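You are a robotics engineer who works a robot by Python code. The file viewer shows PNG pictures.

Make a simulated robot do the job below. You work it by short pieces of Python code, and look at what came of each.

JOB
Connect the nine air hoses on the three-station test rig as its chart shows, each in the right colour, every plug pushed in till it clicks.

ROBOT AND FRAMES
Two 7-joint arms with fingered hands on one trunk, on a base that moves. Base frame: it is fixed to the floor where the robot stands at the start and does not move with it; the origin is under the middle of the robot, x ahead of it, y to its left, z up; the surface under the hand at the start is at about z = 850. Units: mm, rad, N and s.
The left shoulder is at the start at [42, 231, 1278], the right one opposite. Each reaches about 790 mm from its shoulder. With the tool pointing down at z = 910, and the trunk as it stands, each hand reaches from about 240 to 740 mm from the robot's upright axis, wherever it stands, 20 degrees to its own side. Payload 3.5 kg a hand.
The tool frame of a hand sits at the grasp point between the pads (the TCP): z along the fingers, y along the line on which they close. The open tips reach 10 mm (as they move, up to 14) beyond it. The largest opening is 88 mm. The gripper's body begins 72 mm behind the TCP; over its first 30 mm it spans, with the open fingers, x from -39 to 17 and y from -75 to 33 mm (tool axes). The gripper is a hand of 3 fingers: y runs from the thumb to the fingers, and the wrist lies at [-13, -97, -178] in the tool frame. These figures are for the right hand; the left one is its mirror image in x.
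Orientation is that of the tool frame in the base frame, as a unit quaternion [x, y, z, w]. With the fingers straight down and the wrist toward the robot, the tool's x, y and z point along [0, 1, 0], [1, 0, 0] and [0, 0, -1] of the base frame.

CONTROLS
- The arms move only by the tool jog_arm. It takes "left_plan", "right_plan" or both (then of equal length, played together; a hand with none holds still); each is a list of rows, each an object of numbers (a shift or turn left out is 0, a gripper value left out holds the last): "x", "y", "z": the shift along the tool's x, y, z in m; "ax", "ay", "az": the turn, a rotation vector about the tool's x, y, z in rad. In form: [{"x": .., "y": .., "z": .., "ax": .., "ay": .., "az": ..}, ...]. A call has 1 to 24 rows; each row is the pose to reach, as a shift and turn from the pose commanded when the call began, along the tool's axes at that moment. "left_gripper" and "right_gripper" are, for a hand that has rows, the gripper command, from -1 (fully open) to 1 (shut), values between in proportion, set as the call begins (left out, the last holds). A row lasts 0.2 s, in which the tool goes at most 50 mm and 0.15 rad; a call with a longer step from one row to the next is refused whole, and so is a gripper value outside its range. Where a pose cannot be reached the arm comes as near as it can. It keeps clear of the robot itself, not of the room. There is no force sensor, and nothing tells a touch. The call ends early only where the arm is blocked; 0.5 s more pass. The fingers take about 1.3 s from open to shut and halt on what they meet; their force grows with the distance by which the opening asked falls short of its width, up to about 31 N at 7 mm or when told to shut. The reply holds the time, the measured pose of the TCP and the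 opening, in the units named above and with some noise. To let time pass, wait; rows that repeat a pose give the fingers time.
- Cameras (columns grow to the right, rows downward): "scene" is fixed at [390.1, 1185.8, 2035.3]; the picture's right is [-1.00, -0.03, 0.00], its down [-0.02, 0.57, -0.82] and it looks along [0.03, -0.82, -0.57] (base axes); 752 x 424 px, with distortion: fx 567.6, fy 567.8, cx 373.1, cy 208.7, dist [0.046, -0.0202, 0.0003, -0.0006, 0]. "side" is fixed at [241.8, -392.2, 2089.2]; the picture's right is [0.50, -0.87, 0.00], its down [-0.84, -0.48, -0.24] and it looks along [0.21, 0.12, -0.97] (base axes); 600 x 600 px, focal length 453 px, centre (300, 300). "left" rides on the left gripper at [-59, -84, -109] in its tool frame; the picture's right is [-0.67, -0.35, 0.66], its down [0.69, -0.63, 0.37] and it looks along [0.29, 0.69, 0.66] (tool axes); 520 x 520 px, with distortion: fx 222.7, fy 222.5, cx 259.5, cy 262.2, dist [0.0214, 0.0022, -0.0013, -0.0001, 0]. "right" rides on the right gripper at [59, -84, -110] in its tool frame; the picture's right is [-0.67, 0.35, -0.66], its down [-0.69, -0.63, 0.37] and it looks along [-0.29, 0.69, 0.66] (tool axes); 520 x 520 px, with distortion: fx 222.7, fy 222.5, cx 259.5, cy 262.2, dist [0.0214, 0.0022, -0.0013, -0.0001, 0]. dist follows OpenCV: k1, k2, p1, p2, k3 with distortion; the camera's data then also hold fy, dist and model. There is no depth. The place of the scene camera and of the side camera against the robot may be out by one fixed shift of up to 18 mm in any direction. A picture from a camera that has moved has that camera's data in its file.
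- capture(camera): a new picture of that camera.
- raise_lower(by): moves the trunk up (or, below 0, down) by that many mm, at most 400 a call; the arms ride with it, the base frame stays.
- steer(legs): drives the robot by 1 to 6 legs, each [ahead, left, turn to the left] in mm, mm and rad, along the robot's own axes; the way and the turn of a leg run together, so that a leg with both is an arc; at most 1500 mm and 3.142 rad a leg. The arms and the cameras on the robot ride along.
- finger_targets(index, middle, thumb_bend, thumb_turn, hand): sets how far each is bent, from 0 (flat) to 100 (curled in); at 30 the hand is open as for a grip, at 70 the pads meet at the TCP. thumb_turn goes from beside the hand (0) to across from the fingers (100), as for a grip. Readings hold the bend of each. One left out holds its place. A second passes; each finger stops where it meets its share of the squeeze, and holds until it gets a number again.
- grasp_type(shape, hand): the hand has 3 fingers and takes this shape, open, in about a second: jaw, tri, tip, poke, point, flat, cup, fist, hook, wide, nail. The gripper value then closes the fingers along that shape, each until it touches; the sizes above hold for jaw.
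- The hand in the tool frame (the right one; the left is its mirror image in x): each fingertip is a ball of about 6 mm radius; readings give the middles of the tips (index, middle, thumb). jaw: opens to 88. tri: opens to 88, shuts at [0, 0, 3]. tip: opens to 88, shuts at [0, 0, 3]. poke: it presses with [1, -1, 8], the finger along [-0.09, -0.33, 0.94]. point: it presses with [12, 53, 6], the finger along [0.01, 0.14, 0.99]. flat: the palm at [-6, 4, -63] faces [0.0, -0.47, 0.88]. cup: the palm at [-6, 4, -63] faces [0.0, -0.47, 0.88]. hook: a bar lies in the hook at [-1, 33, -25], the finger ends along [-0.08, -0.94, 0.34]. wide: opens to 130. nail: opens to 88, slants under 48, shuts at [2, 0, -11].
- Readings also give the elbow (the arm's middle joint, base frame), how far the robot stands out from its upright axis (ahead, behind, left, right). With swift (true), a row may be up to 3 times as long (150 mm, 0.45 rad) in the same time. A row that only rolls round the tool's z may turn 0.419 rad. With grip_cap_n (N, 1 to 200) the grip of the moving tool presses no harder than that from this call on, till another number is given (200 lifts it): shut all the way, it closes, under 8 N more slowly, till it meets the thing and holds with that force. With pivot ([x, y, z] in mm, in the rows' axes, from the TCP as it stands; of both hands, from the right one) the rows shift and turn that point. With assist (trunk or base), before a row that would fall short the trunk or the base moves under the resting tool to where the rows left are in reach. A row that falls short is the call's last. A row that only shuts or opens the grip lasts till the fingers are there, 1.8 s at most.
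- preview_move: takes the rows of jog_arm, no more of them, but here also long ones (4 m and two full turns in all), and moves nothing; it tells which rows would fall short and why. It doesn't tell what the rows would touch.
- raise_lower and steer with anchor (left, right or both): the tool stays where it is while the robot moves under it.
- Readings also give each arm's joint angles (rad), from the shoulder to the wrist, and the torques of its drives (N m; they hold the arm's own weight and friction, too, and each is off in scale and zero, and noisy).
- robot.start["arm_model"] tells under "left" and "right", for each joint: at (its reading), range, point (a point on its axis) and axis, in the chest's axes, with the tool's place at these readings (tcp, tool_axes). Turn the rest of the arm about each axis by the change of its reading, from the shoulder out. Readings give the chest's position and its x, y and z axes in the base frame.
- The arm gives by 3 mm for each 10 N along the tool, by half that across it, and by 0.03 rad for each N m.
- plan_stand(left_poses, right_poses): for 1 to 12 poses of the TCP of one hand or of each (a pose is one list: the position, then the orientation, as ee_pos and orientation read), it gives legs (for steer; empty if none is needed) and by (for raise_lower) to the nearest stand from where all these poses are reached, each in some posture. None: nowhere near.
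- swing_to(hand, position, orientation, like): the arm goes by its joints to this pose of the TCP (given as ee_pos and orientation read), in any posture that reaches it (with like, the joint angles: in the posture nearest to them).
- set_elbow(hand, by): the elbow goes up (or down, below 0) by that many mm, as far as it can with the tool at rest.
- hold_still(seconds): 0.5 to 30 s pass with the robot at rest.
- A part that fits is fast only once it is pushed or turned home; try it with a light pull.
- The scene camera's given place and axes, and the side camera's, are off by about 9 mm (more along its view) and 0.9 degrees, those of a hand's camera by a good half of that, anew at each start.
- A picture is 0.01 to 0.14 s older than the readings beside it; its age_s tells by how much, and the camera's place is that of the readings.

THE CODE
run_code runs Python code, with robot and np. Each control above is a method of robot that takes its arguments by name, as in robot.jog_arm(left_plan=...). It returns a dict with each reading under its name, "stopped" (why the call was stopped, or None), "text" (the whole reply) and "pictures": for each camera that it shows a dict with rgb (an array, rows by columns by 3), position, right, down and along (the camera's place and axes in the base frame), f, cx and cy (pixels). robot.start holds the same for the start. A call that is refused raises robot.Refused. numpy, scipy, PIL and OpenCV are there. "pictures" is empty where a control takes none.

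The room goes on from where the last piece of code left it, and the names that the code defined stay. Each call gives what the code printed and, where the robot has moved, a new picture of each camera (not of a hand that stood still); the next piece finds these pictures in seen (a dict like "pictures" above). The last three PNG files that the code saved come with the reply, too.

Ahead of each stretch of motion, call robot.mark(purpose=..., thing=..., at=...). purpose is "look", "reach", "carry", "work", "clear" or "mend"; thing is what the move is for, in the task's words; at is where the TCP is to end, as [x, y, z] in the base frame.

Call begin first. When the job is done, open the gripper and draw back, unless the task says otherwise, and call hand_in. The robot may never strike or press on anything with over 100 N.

Request:
begin()

```text
The code runs in /workdir/runs/start0.
clock: 0.0
left_ee_pos: [459.1, -71.4, 1324.6]
left_orientation: [0.707, 0.707, -0.001, -0.001]
left_width: 87.6
left_shape: jaw
left_bend: [30.0, 30.0, 30.0, 97.0]
left_fingertips: [[-5.0, 49.5, 1.7], [9.4, 50.0, 3.1], [-0.3, -50.0, 0.8]]
left_joint angles: [2.187, 0.529, -1.309, 1.412, 2.147, -1.922, 1.983]
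left_joint torques: [10.71, 4.47, 6.54, -3.12, -0.29, -0.03, 0.02]
left_elbow: [291.7, 220.0, 1452.8]
right_ee_pos: [342.3, -380.5, 1329.8]
right_orientation: [0.707, 0.708, 0.0, 0.0]
right_width: 87.5
right_shape: jaw
right_bend: [30.0, 30.0, 30.0, 97.0]
right_fingertips: [[5.6, 49.7, 1.2], [-8.9, 50.2, 2.8], [-0.5, -49.9, 1.0]]
right_joint angles: [0.066, 1.829, 0.759, 1.974, 2.433, -1.951, 1.222]
right_joint torques: [6.33, 8.48, 5.11, -2.54, -0.01, -0.01, -0.04]
right_elbow: [50.8, -526.9, 1345.1]
trunk travel left (down, up): [-325.0, 130.0]
robot x, y, heading: [0.2, 3.8, 0.004]
stands out: [523.0, 230.0, 299.0, 599.0]
chest position: [-13.0, -2.0, 1249.8]
chest axes: [[0.9989, 0.0001, -0.0479], [0.0, 1.0, 0.0017], [0.0479, -0.0017, 0.9989]]
at 0 s; pictures: scene, right, left, side
```

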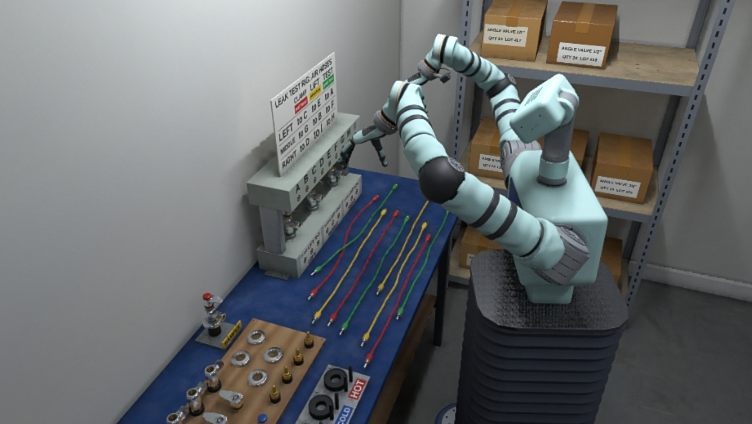

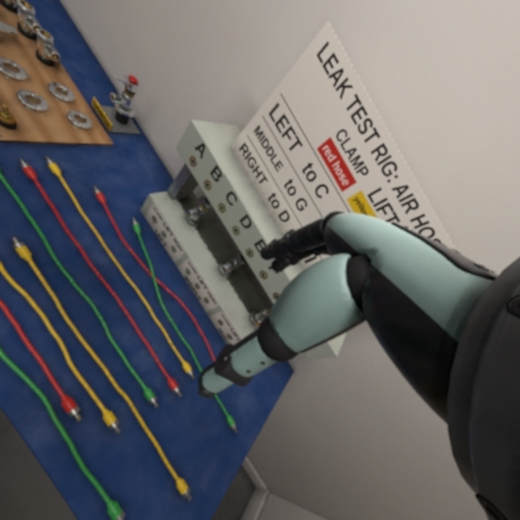

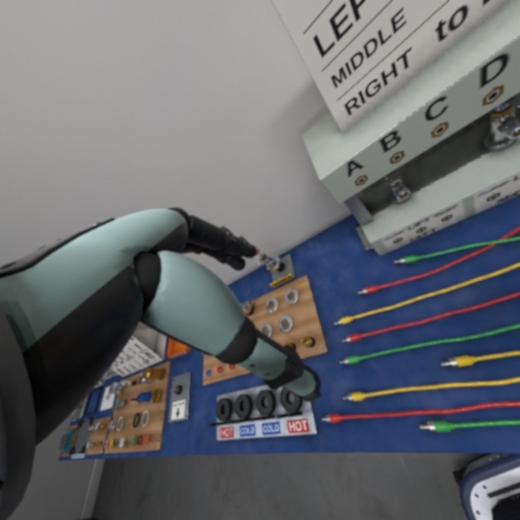

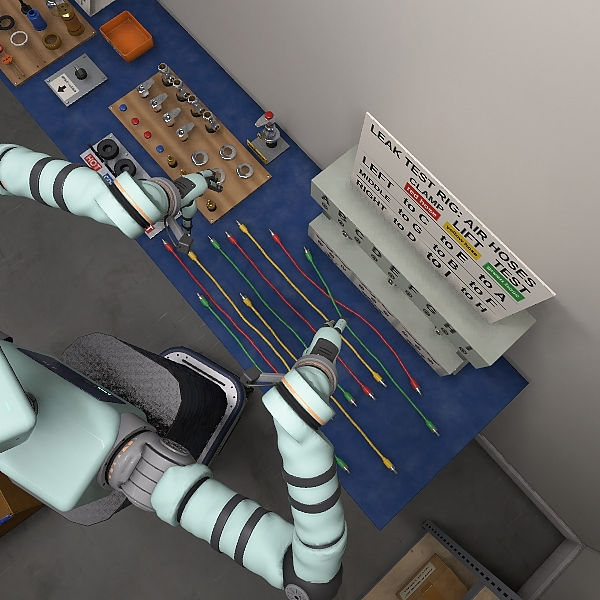

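```python
import numpy as np, cv2, os
from PIL import Image
print(robot.start.keys())
for k,v in robot.start['pictures'].items():
    print(k, {a:(b if a!='rgb' else b.shape) for a,b in v.items()})
print(robot.start['arm_model'])
P0=robot.start['pictures']
def crop(pic,x0,y0,x1,y1,s,name):
    im=Image.fromarray(pic['rgb']).crop((x0,y0,x1,y1)).resize((int((x1-x0)*s),int((y1-y0)*s)),Image.BICUBIC)
    im.save(name)
crop(P0['side'],290,100,570,390,4,'a.png')
crop(P0['scene'],230,40,460,380,3.5,'b.png')
crop(P0['right'],100,20,460,380,3,'c.png')
print(os.listdir('.'))
```

```text
dict_keys(['stopped', 'text', 'clock', 'left_ee_pos', 'left_orientation', 'left_width', 'left_shape', 'left_bend', 'left_fingertips', 'left_joint angles', 'left_joint torques', 'left_elbow', 'right_ee_pos', 'right_orientation', 'right_width', 'right_shape', 'right_bend', 'right_fingertips', 'right_joint angles', 'right_joint torques', 'right_elbow', 'trunk travel left (down, up)', 'robot x, y, heading', 'stands out', 'chest position', 'chest axes', 'pictures', 'arm_model'])
scene {'position': array([ 390.1, 1185.8, 2035.3]), 'right': array([-0.9995, -0.0317,  0.    ]), 'down': array([-0.0181,  0.5697, -0.8217]), 'along': array([ 0.026 , -0.8213, -0.5699]), 'f': 567.6, 'cx': 373.1, 'cy': 208.7, 'fy': 567.8, 'dist': array([ 0.046 , -0.0202,  0.0003, -0.0006,  0.    ]), 'model': 'radial', 'age_s': 0.035, 'rgb': (424, 752, 3)}
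right {'position': array([ 259. , -321.9, 1438.4]), 'right': array([ 0.3501, -0.6702,  0.6544]), 'down': array([-0.6283, -0.6861, -0.3667]), 'along': array([ 0.6948, -0.2828, -0.6614]), 'f': 222.7, 'cx': 259.5, 'cy': 262.2, 'fy': 222.5, 'dist': array([ 0.0214,  0.0022, -0.0013, -0.0001,  0.    ]), 'model': 'radial', 'age_s': 0.023, 'rgb': (520, 520, 3)}
left {'position': array([ 374.5, -130.5, 1432.6]), 'right': array([-0.3483, -0.6703, -0.6553]), 'down': array([-0.6299,  0.6851, -0.366 ]), 'along': array([ 0.6942,  0.2852, -0.6608]), 'f': 222.7, 'cx': 259.5, 'cy': 262.2, 'fy': 222.5, 'dist': array([ 0.0214,  0.0022, -0.0013, -0.0001,  0.    ]), 'model': 'radial', 'age_s': 0.051, 'rgb': (520, 520, 3)}
side {'position': array([ 241.8, -392.2, 2089.2]), 'right': array([ 0.4974, -0.8675,  0.    ]), 'down': array([-0.8415, -0.4825, -0.2431]), 'along': array([ 0.2109,  0.1209, -0.97  ]), 'f': 452.7, 'cx': 300.0, 'cy': 300.0, 'age_s': 0.029, 'rgb': (600, 600, 3)}
{'left': {'at': [2.18637, 0.52849, -1.3083, 1.41162, 2.14623, -1.92213, 1.98339], 'range': [[-1.15192, 2.96706], [-0.40143, 2.56563], [-2.56563, 2.56563], [0.03491, 2.51327], [-2.86234, 2.86234], [-2.86234, 2.86234], [-3.00197, 3.00197]], 'point': [[37.8, 175.2, 0.8], [54.0, 233.3, 30.8], [125.7, 238.0, 85.5], [293.9, 219.9, 214.5], [330.5, 136.5, 244.5], [360.5, -53.5, 272.2], [395.8, -53.7, 230.0]], 'axis': [[0.0004, -0.9559, -0.2939], [-0.5789, -0.2399, 0.7793], [-0.7941, -0.0512, -0.6056], [0.6071, -0.0199, -0.7944], [-0.1542, 0.9778, -0.1423], [-0.9295, 0.3467, -0.1258], [-0.641, 0.0025, 0.7675]], 'slides': [False, False, False, False, False, False, False], 'tcp': [466.2, -66.8, 99.5], 'tool_axes': [[-0.0001, 1.0, -0.0034], [0.9988, 0.0003, 0.05], [0.05, -0.0034, -0.9987]]}, 'right': {'at': [0.06685, 1.82963, 0.75957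, 1.97449, 2.43247, -1.95058, 1.22208], 'range': [[-1.15192, 2.96706], [-0.40143, 2.56563], [-2.56563, 2.56563], [0.03491, 2.51327], [-2.86234, 2.86234], [-2.86234, 2.86234], [-3.00197, 3.00197]], 'point': [[37.7, -170.8, 1.4], [39.1, -238.2, 1.6], [39.3, -325.5, 24.9], [59.3, -523.6, 99.7], [123.8, -496.3, 165.2], [244.6, -388.4, 272.7], [279.8, -388.5, 230.4]], 'axis': [[-0.0006, -0.9548, 0.2972], [-0.9977, -0.0198, -0.0655], [0.0022, -0.9662, 0.2577], [-0.7365, 0.1727, 0.654], [0.6212, 0.5554, 0.5529], [0.9457, -0.2944, 0.1379], [0.6404, -0.0018, -0.7681]], 'slides': [False, False, False, False, False, False, False], 'tcp': [350.1, -376.1, 99.8], 'tool_axes': [[-0.001, 1.0, -0.0032], [0.9988, 0.0012, 0.0492], [0.0492, -0.0031, -0.9988]]}}
['now.json', '.link', '.new', 'a.png', '.mark', 'c.png', '.shown', 'printed.txt', 'pics', 'b.png']
at 0 s; pictures: a.png, b.png, c.png
```

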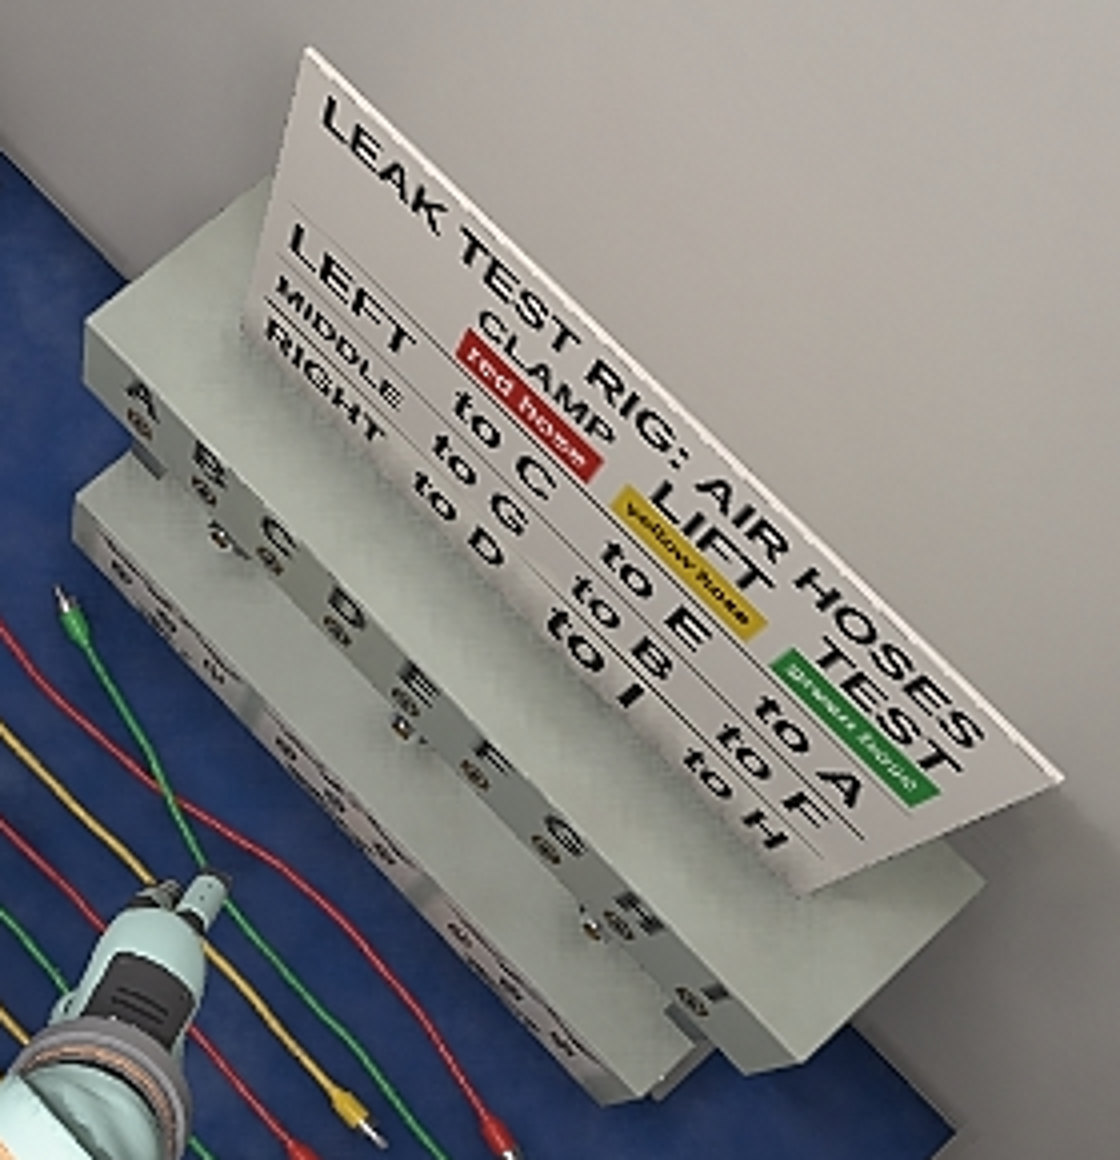

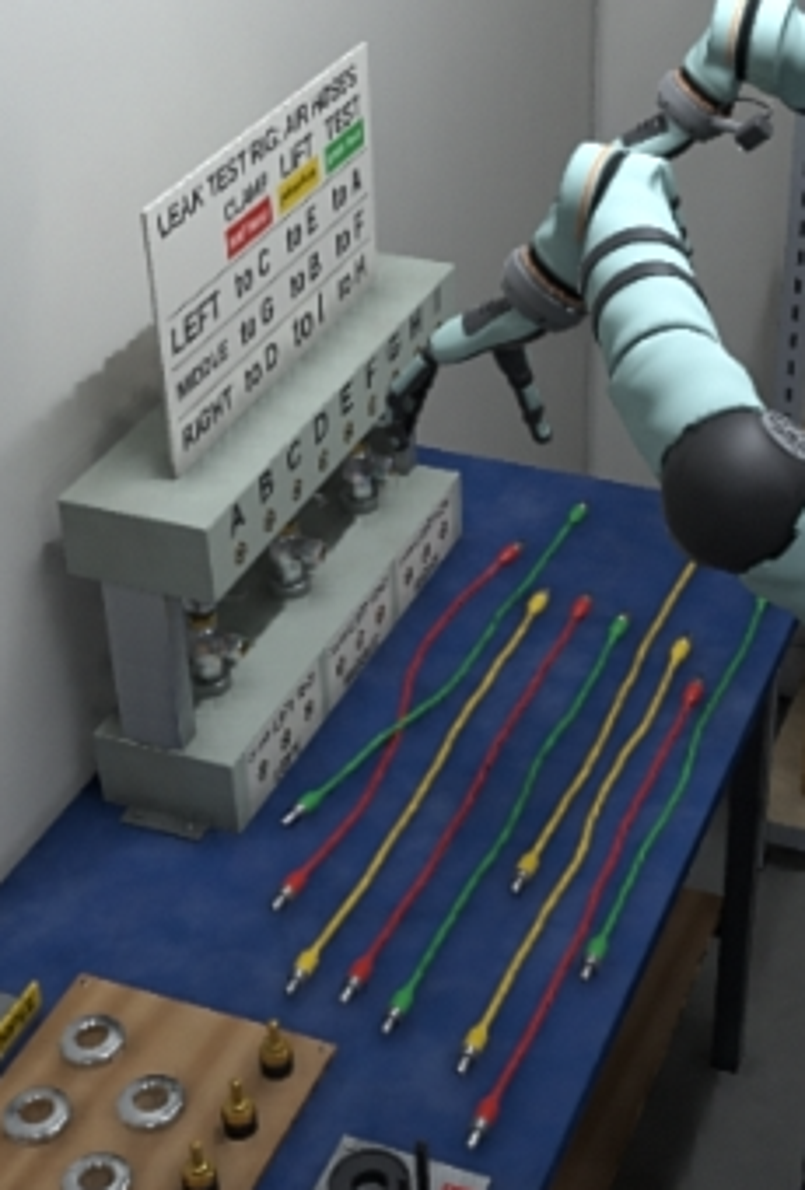

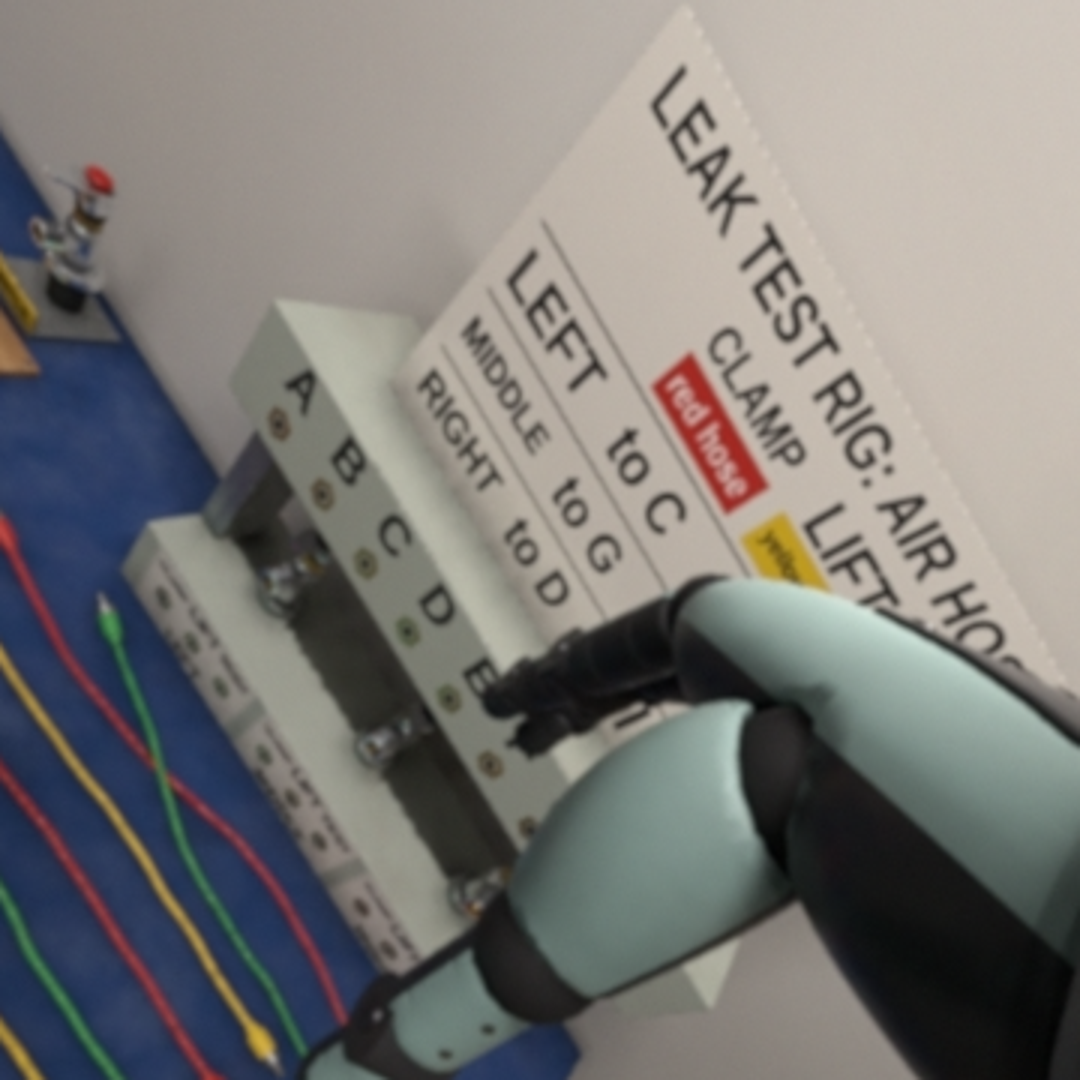

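```python
import time
from scipy.spatial.transform import Rotation as Rot
from scipy.optimize import least_squares
np.set_printoptions(precision=3,suppress=True,linewidth=160)
def cap(cam,n=1):
    acc=None;rs=[]
    for i in range(n):
        r=robot.capture(camera=cam); p=r['pictures'][cam]
        acc=p['rgb'].astype(np.float32) if acc is None else acc+p['rgb']
        rs.append(r)
    p=dict(p); p['rgb']=np.clip(acc/n+0.5,0,255).astype(np.uint8); p['rgbf']=acc/n
    p['rs']=[{k:v for k,v in r.items() if k not in('pictures','text')} for r in rs]
    p['poses']=[{k:r['pictures'][cam][k] for k in('position','right','down','along')} for r in rs]
    return p
t=time.time()
S0={c:cap(c,6) for c in ['scene','side','left','right']}
print(time.time()-t, S0['right']['rs'][-1]['clock'])
for r in S0['right']['rs']: print(r['right_ee_pos'],r['right_orientation'],r['robot x, y, heading'])
for q in S0['right']['poses']: print(q)
def cropg(pic,x0,y0,x1,y1,s,name=None,step=10,marks=None):
    im=cv2.resize(pic['rgb'][y0:y1,x0:x1],None,fx=s,fy=s,interpolation=cv2.INTER_CUBIC)
    im=im.copy()
    for x in range((x0//step+1)*step,x1,step):
        X=int(round((x-x0+0.5)*s-0.5)); cv2.line(im,(X,0),(X,8),(255,255,0),1); cv2.putText(im,str(x),(X-12,20),cv2.FONT_HERSHEY_SIMPLEX,0.38,(255,255,0),1)
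    for y in range((y0//step+1)*step,y1,step):
        Y=int(round((y-y0+0.5)*s-0.5)); cv2.line(im,(0,Y),(8,Y),(255,255,0),1); cv2.putText(im,str(y),(10,Y+4),cv2.FONT_HERSHEY_SIMPLEX,0.38,(255,255,0),1)
    if marks is not None:
        for m in marks:
            X=int(round((m[0]-x0+0.5)*s-0.5));Y=int(round((m[1]-y0+0.5)*s-0.5))
            cv2.drawMarker(im,(X,Y),(0,255,255),cv2.MARKER_CROSS,9,1)
    if name: Image.fromarray(im).save(name)
    return im
cropg(S0['left'],300,40,520,300,5,'a.png')
cropg(S0['scene'],240,120,380,290,7,'b.png')
cropg(S0['right'],130,120,300,370,5,'c.png')
```

```text
Traceback (most recent call last):
  File "code2", line 18, in <module>
    print(time.time()-t, S0['right']['rs'][-1]['clock'])
                         ~~~~~~~~~~~~~~~~~~~~~^^^^^^^^^
KeyError: 'clock'
at 0 s; pictures: none, as the robot has not moved
```

```python
print(S0['right']['rs'][-1])
for q in S0['right']['poses']: print(q)
def cropg(pic,x0,y0,x1,y1,s,name=None,step=10,marks=None):
    im=cv2.resize(pic['rgb'][y0:y1,x0:x1],None,fx=s,fy=s,interpolation=cv2.INTER_CUBIC)
    im=im.copy()
    for x in range((x0//step+1)*step,x1,step):
        X=int(round((x-x0+0.5)*s-0.5)); cv2.line(im,(X,0),(X,8),(255,255,0),1); cv2.putText(im,str(x),(X-12,20),cv2.FONT_HERSHEY_SIMPLEX,0.38,(255,255,0),1)
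    for y in range((y0//step+1)*step,y1,step):
        Y=int(round((y-y0+0.5)*s-0.5)); cv2.line(im,(0,Y),(8,Y),(255,255,0),1); cv2.putText(im,str(y),(10,Y+4),cv2.FONT_HERSHEY_SIMPLEX,0.38,(255,255,0),1)
    if marks is not None:
        for m in marks:
            X=int(round((m[0]-x0+0.5)*s-0.5));Y=int(round((m[1]-y0+0.5)*s-0.5))
            cv2.drawMarker(im,(X,Y),(0,255,255),cv2.MARKER_CROSS,9,1)
    if name: Image.fromarray(im).save(name)
    return im
cropg(S0['left'],300,40,520,300,5,'a.png')
cropg(S0['scene'],240,120,380,290,7,'b.png')
cropg(S0['right'],130,120,300,370,5,'c.png')
```

```text
{'stopped': None, 'taken': ''}
{'position': array([ 259. , -321.9, 1438.4]), 'right': array([ 0.35 , -0.67 ,  0.654]), 'down': array([-0.628, -0.686, -0.367]), 'along': array([ 0.695, -0.283, -0.661])}
{'position': array([ 259. , -321.9, 1438.4]), 'right': array([ 0.35 , -0.67 ,  0.654]), 'down': array([-0.628, -0.686, -0.367]), 'along': array([ 0.695, -0.283, -0.661])}
{'position': array([ 259. , -321.9, 1438.4]), 'right': array([ 0.35 , -0.67 ,  0.654]), 'down': array([-0.628, -0.686, -0.367]), 'along': array([ 0.695, -0.283, -0.661])}
{'position': array([ 259. , -321.9, 1438.4]), 'right': array([ 0.35 , -0.67 ,  0.654]), 'down': array([-0.628, -0.686, -0.367]), 'along': array([ 0.695, -0.283, -0.661])}
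{'position': array([ 259. , -321.9, 1438.4]), 'right': array([ 0.35 , -0.67 ,  0.654]), 'down': array([-0.628, -0.686, -0.367]), 'along': array([ 0.695, -0.283, -0.661])}
{'position': array([ 259. , -321.9, 1438.4]), 'right': array([ 0.35 , -0.67 ,  0.654]), 'down': array([-0.628, -0.686, -0.367]), 'along': array([ 0.695, -0.283, -0.661])}
at 0 s; pictures: a.png, b.png, c.png
```

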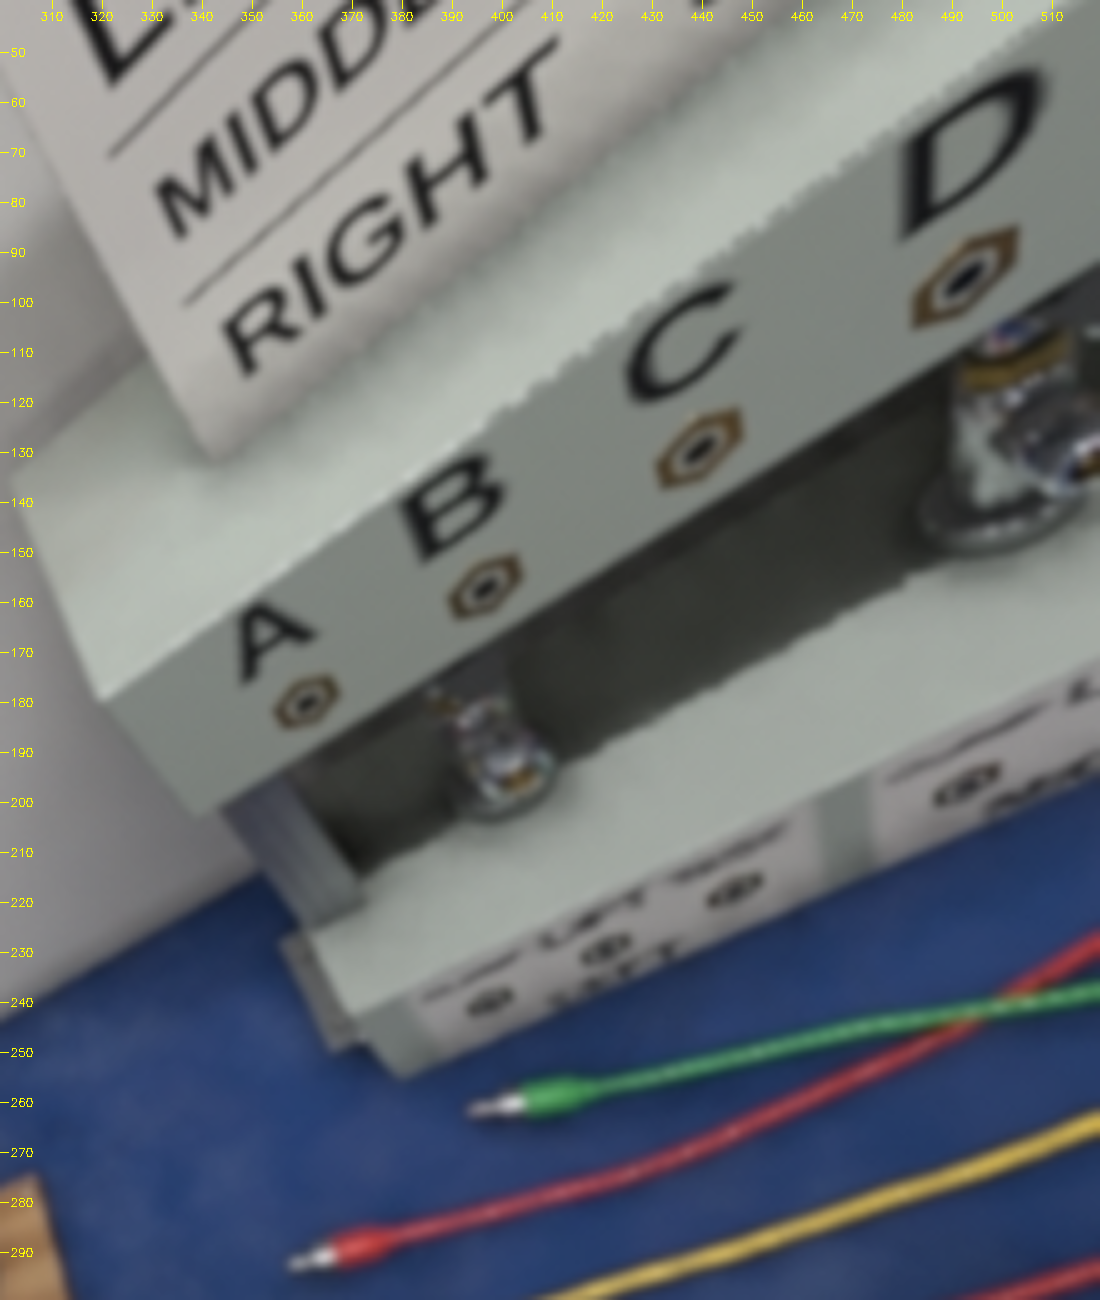

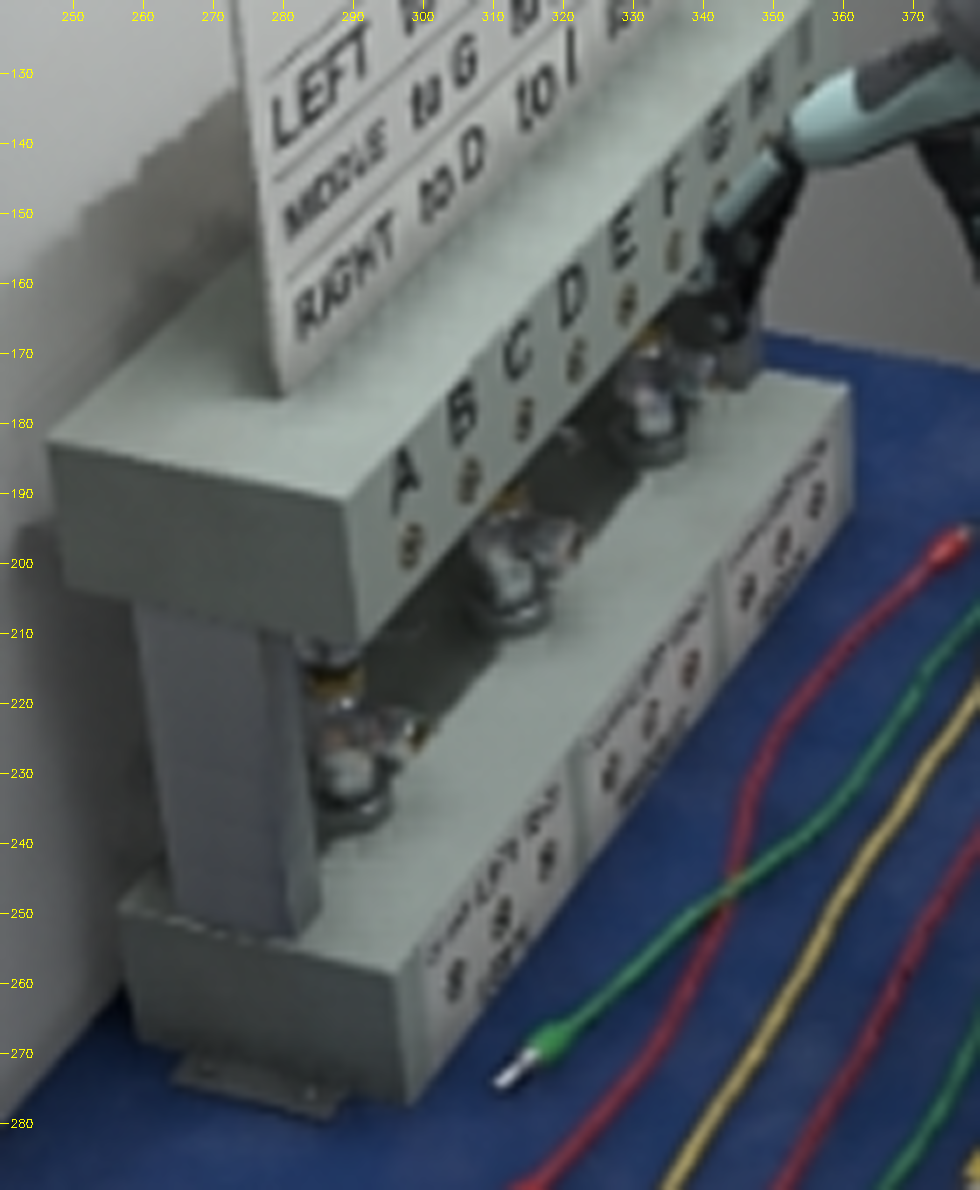

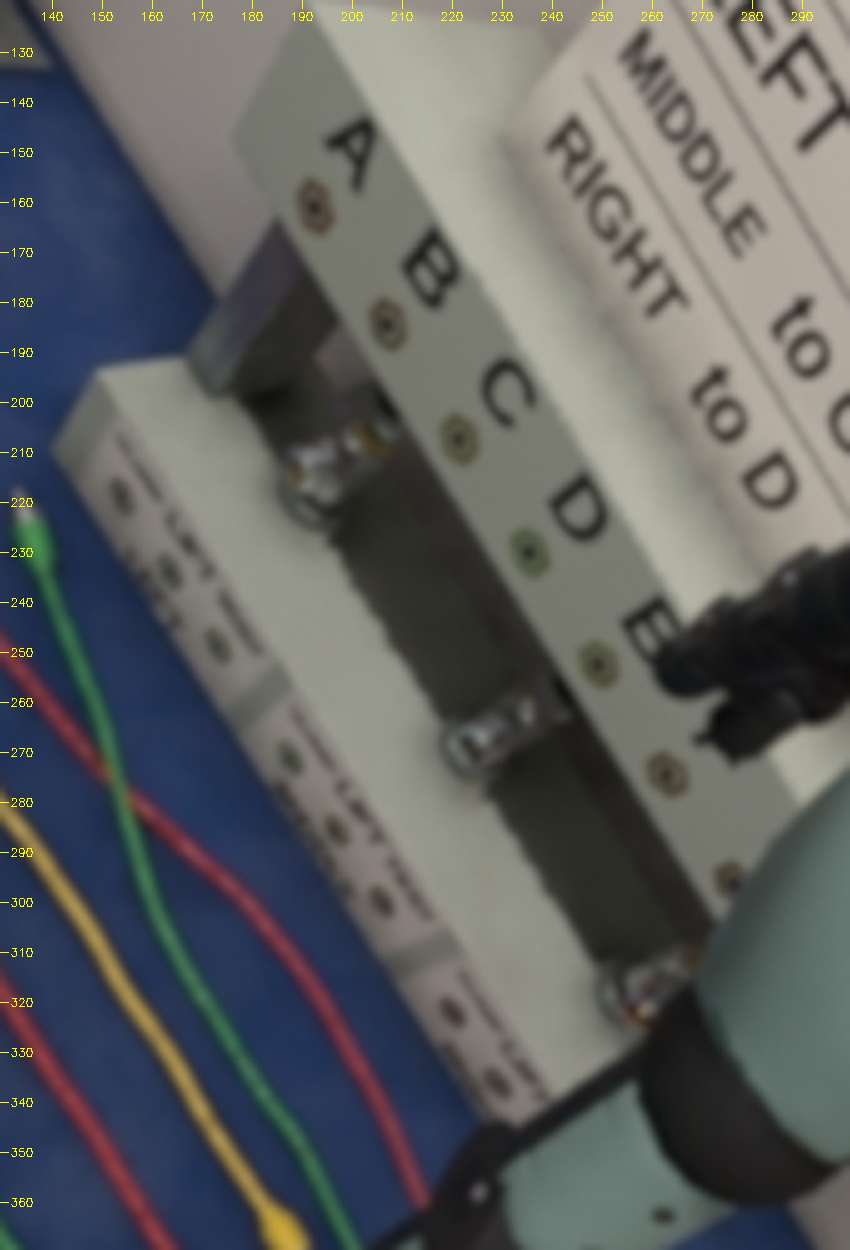

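```python
cropg(S0['side'],150,210,330,400,6,'a.png')
cropg(S0['side'],300,190,480,480,4,'b.png')
cropg(S0['scene'],295,170,465,380,6,'c.png')
```

```text
at 0 s; pictures: a.png, b.png, c.png
```

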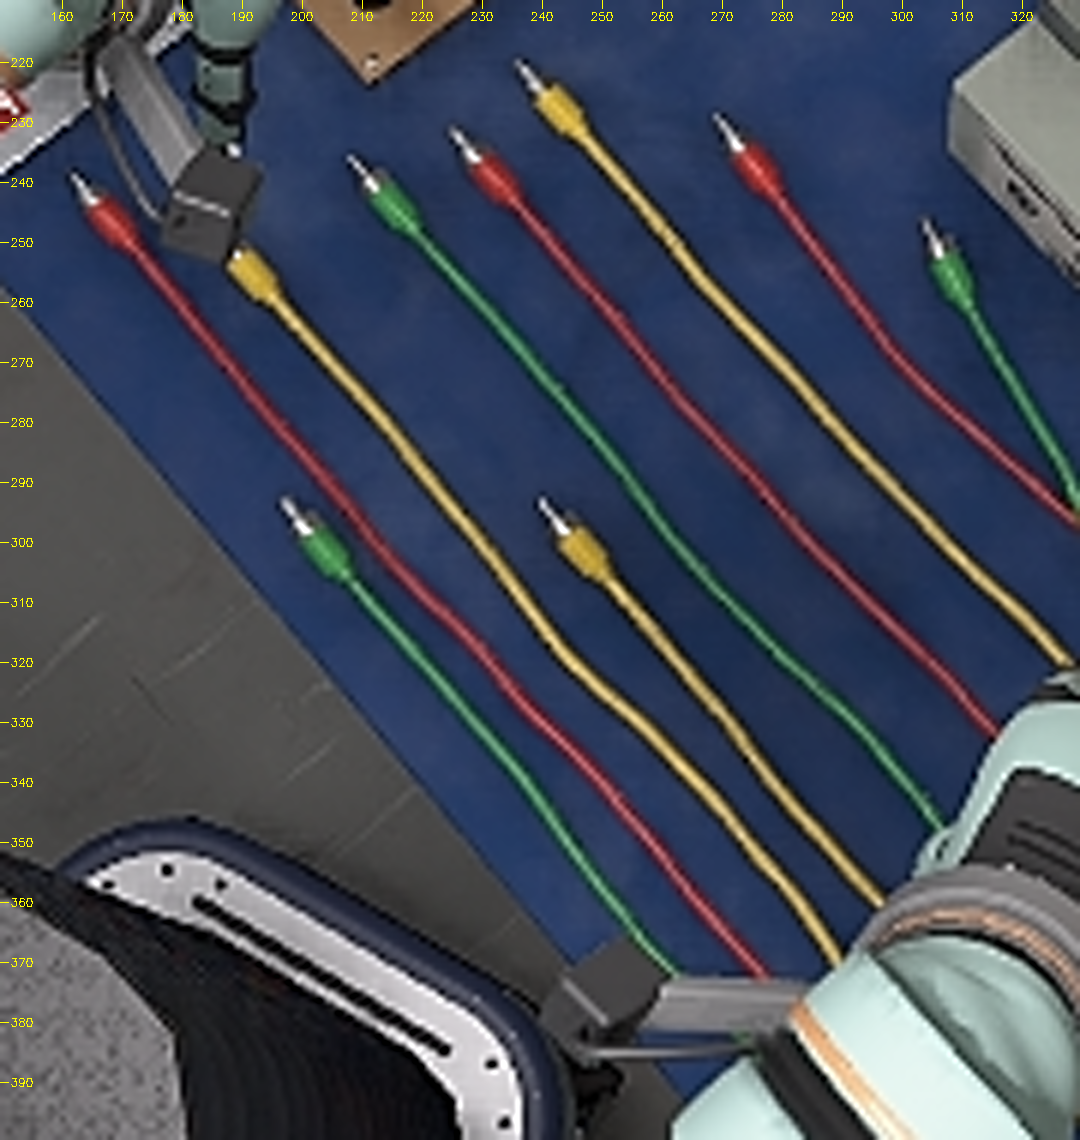

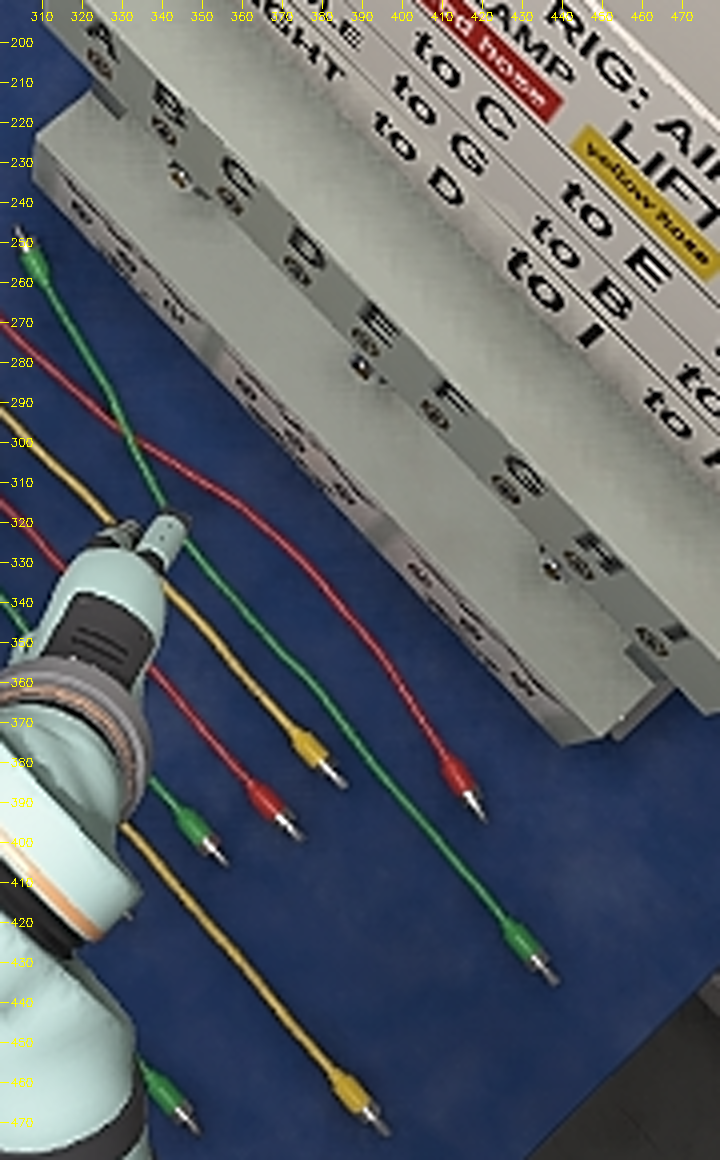

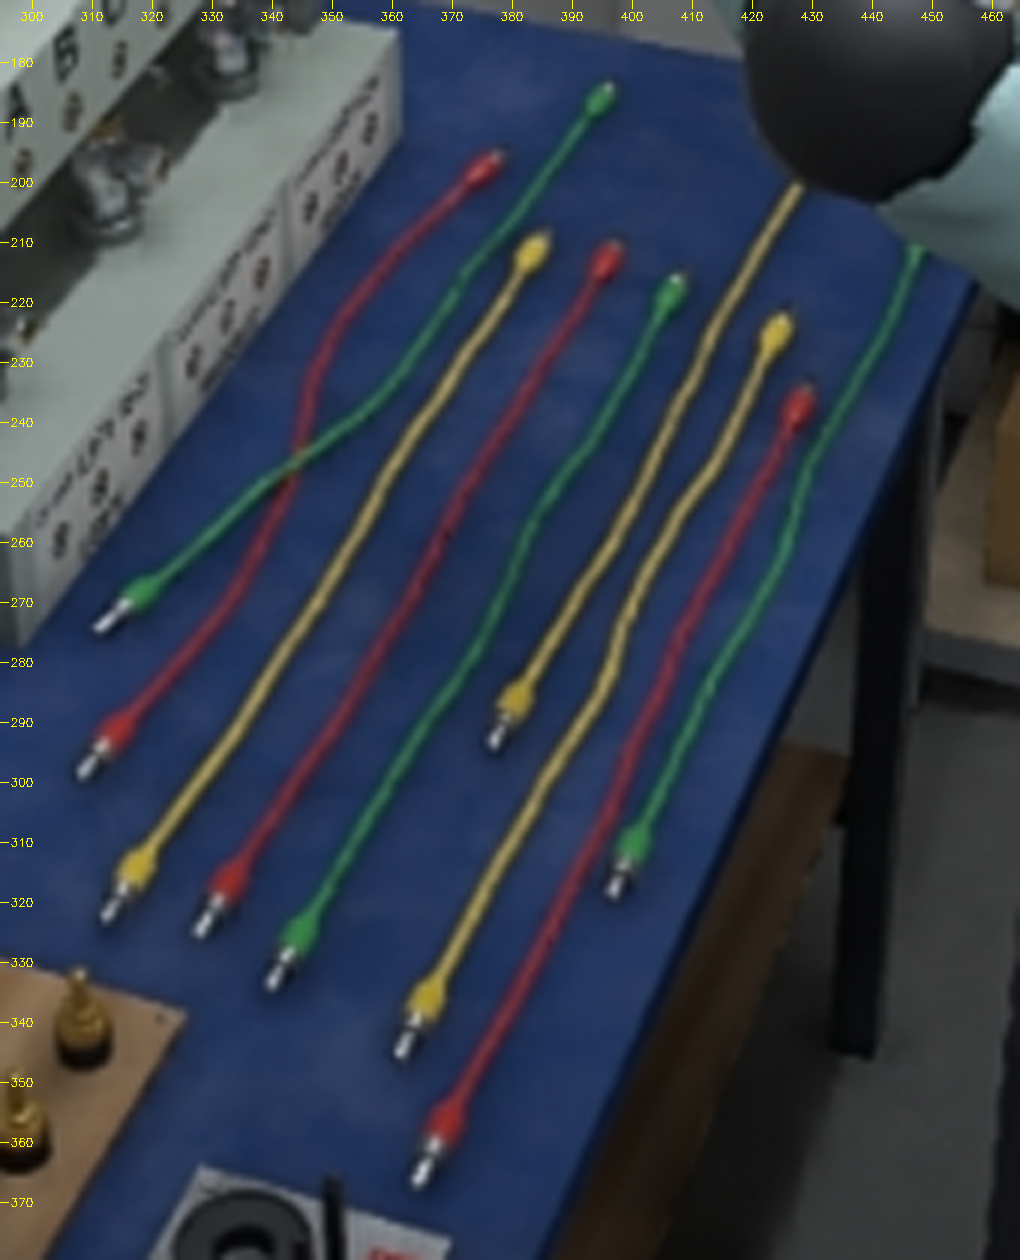

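```python
cropg(S0['left'],310,240,520,450,5,'a.png')
cropg(S0['right'],0,140,170,280,6,'b.png')
cropg(S0['right'],40,340,260,520,5,'c.png')
```

```text
at 0 s; pictures: a.png, b.png, c.png
```

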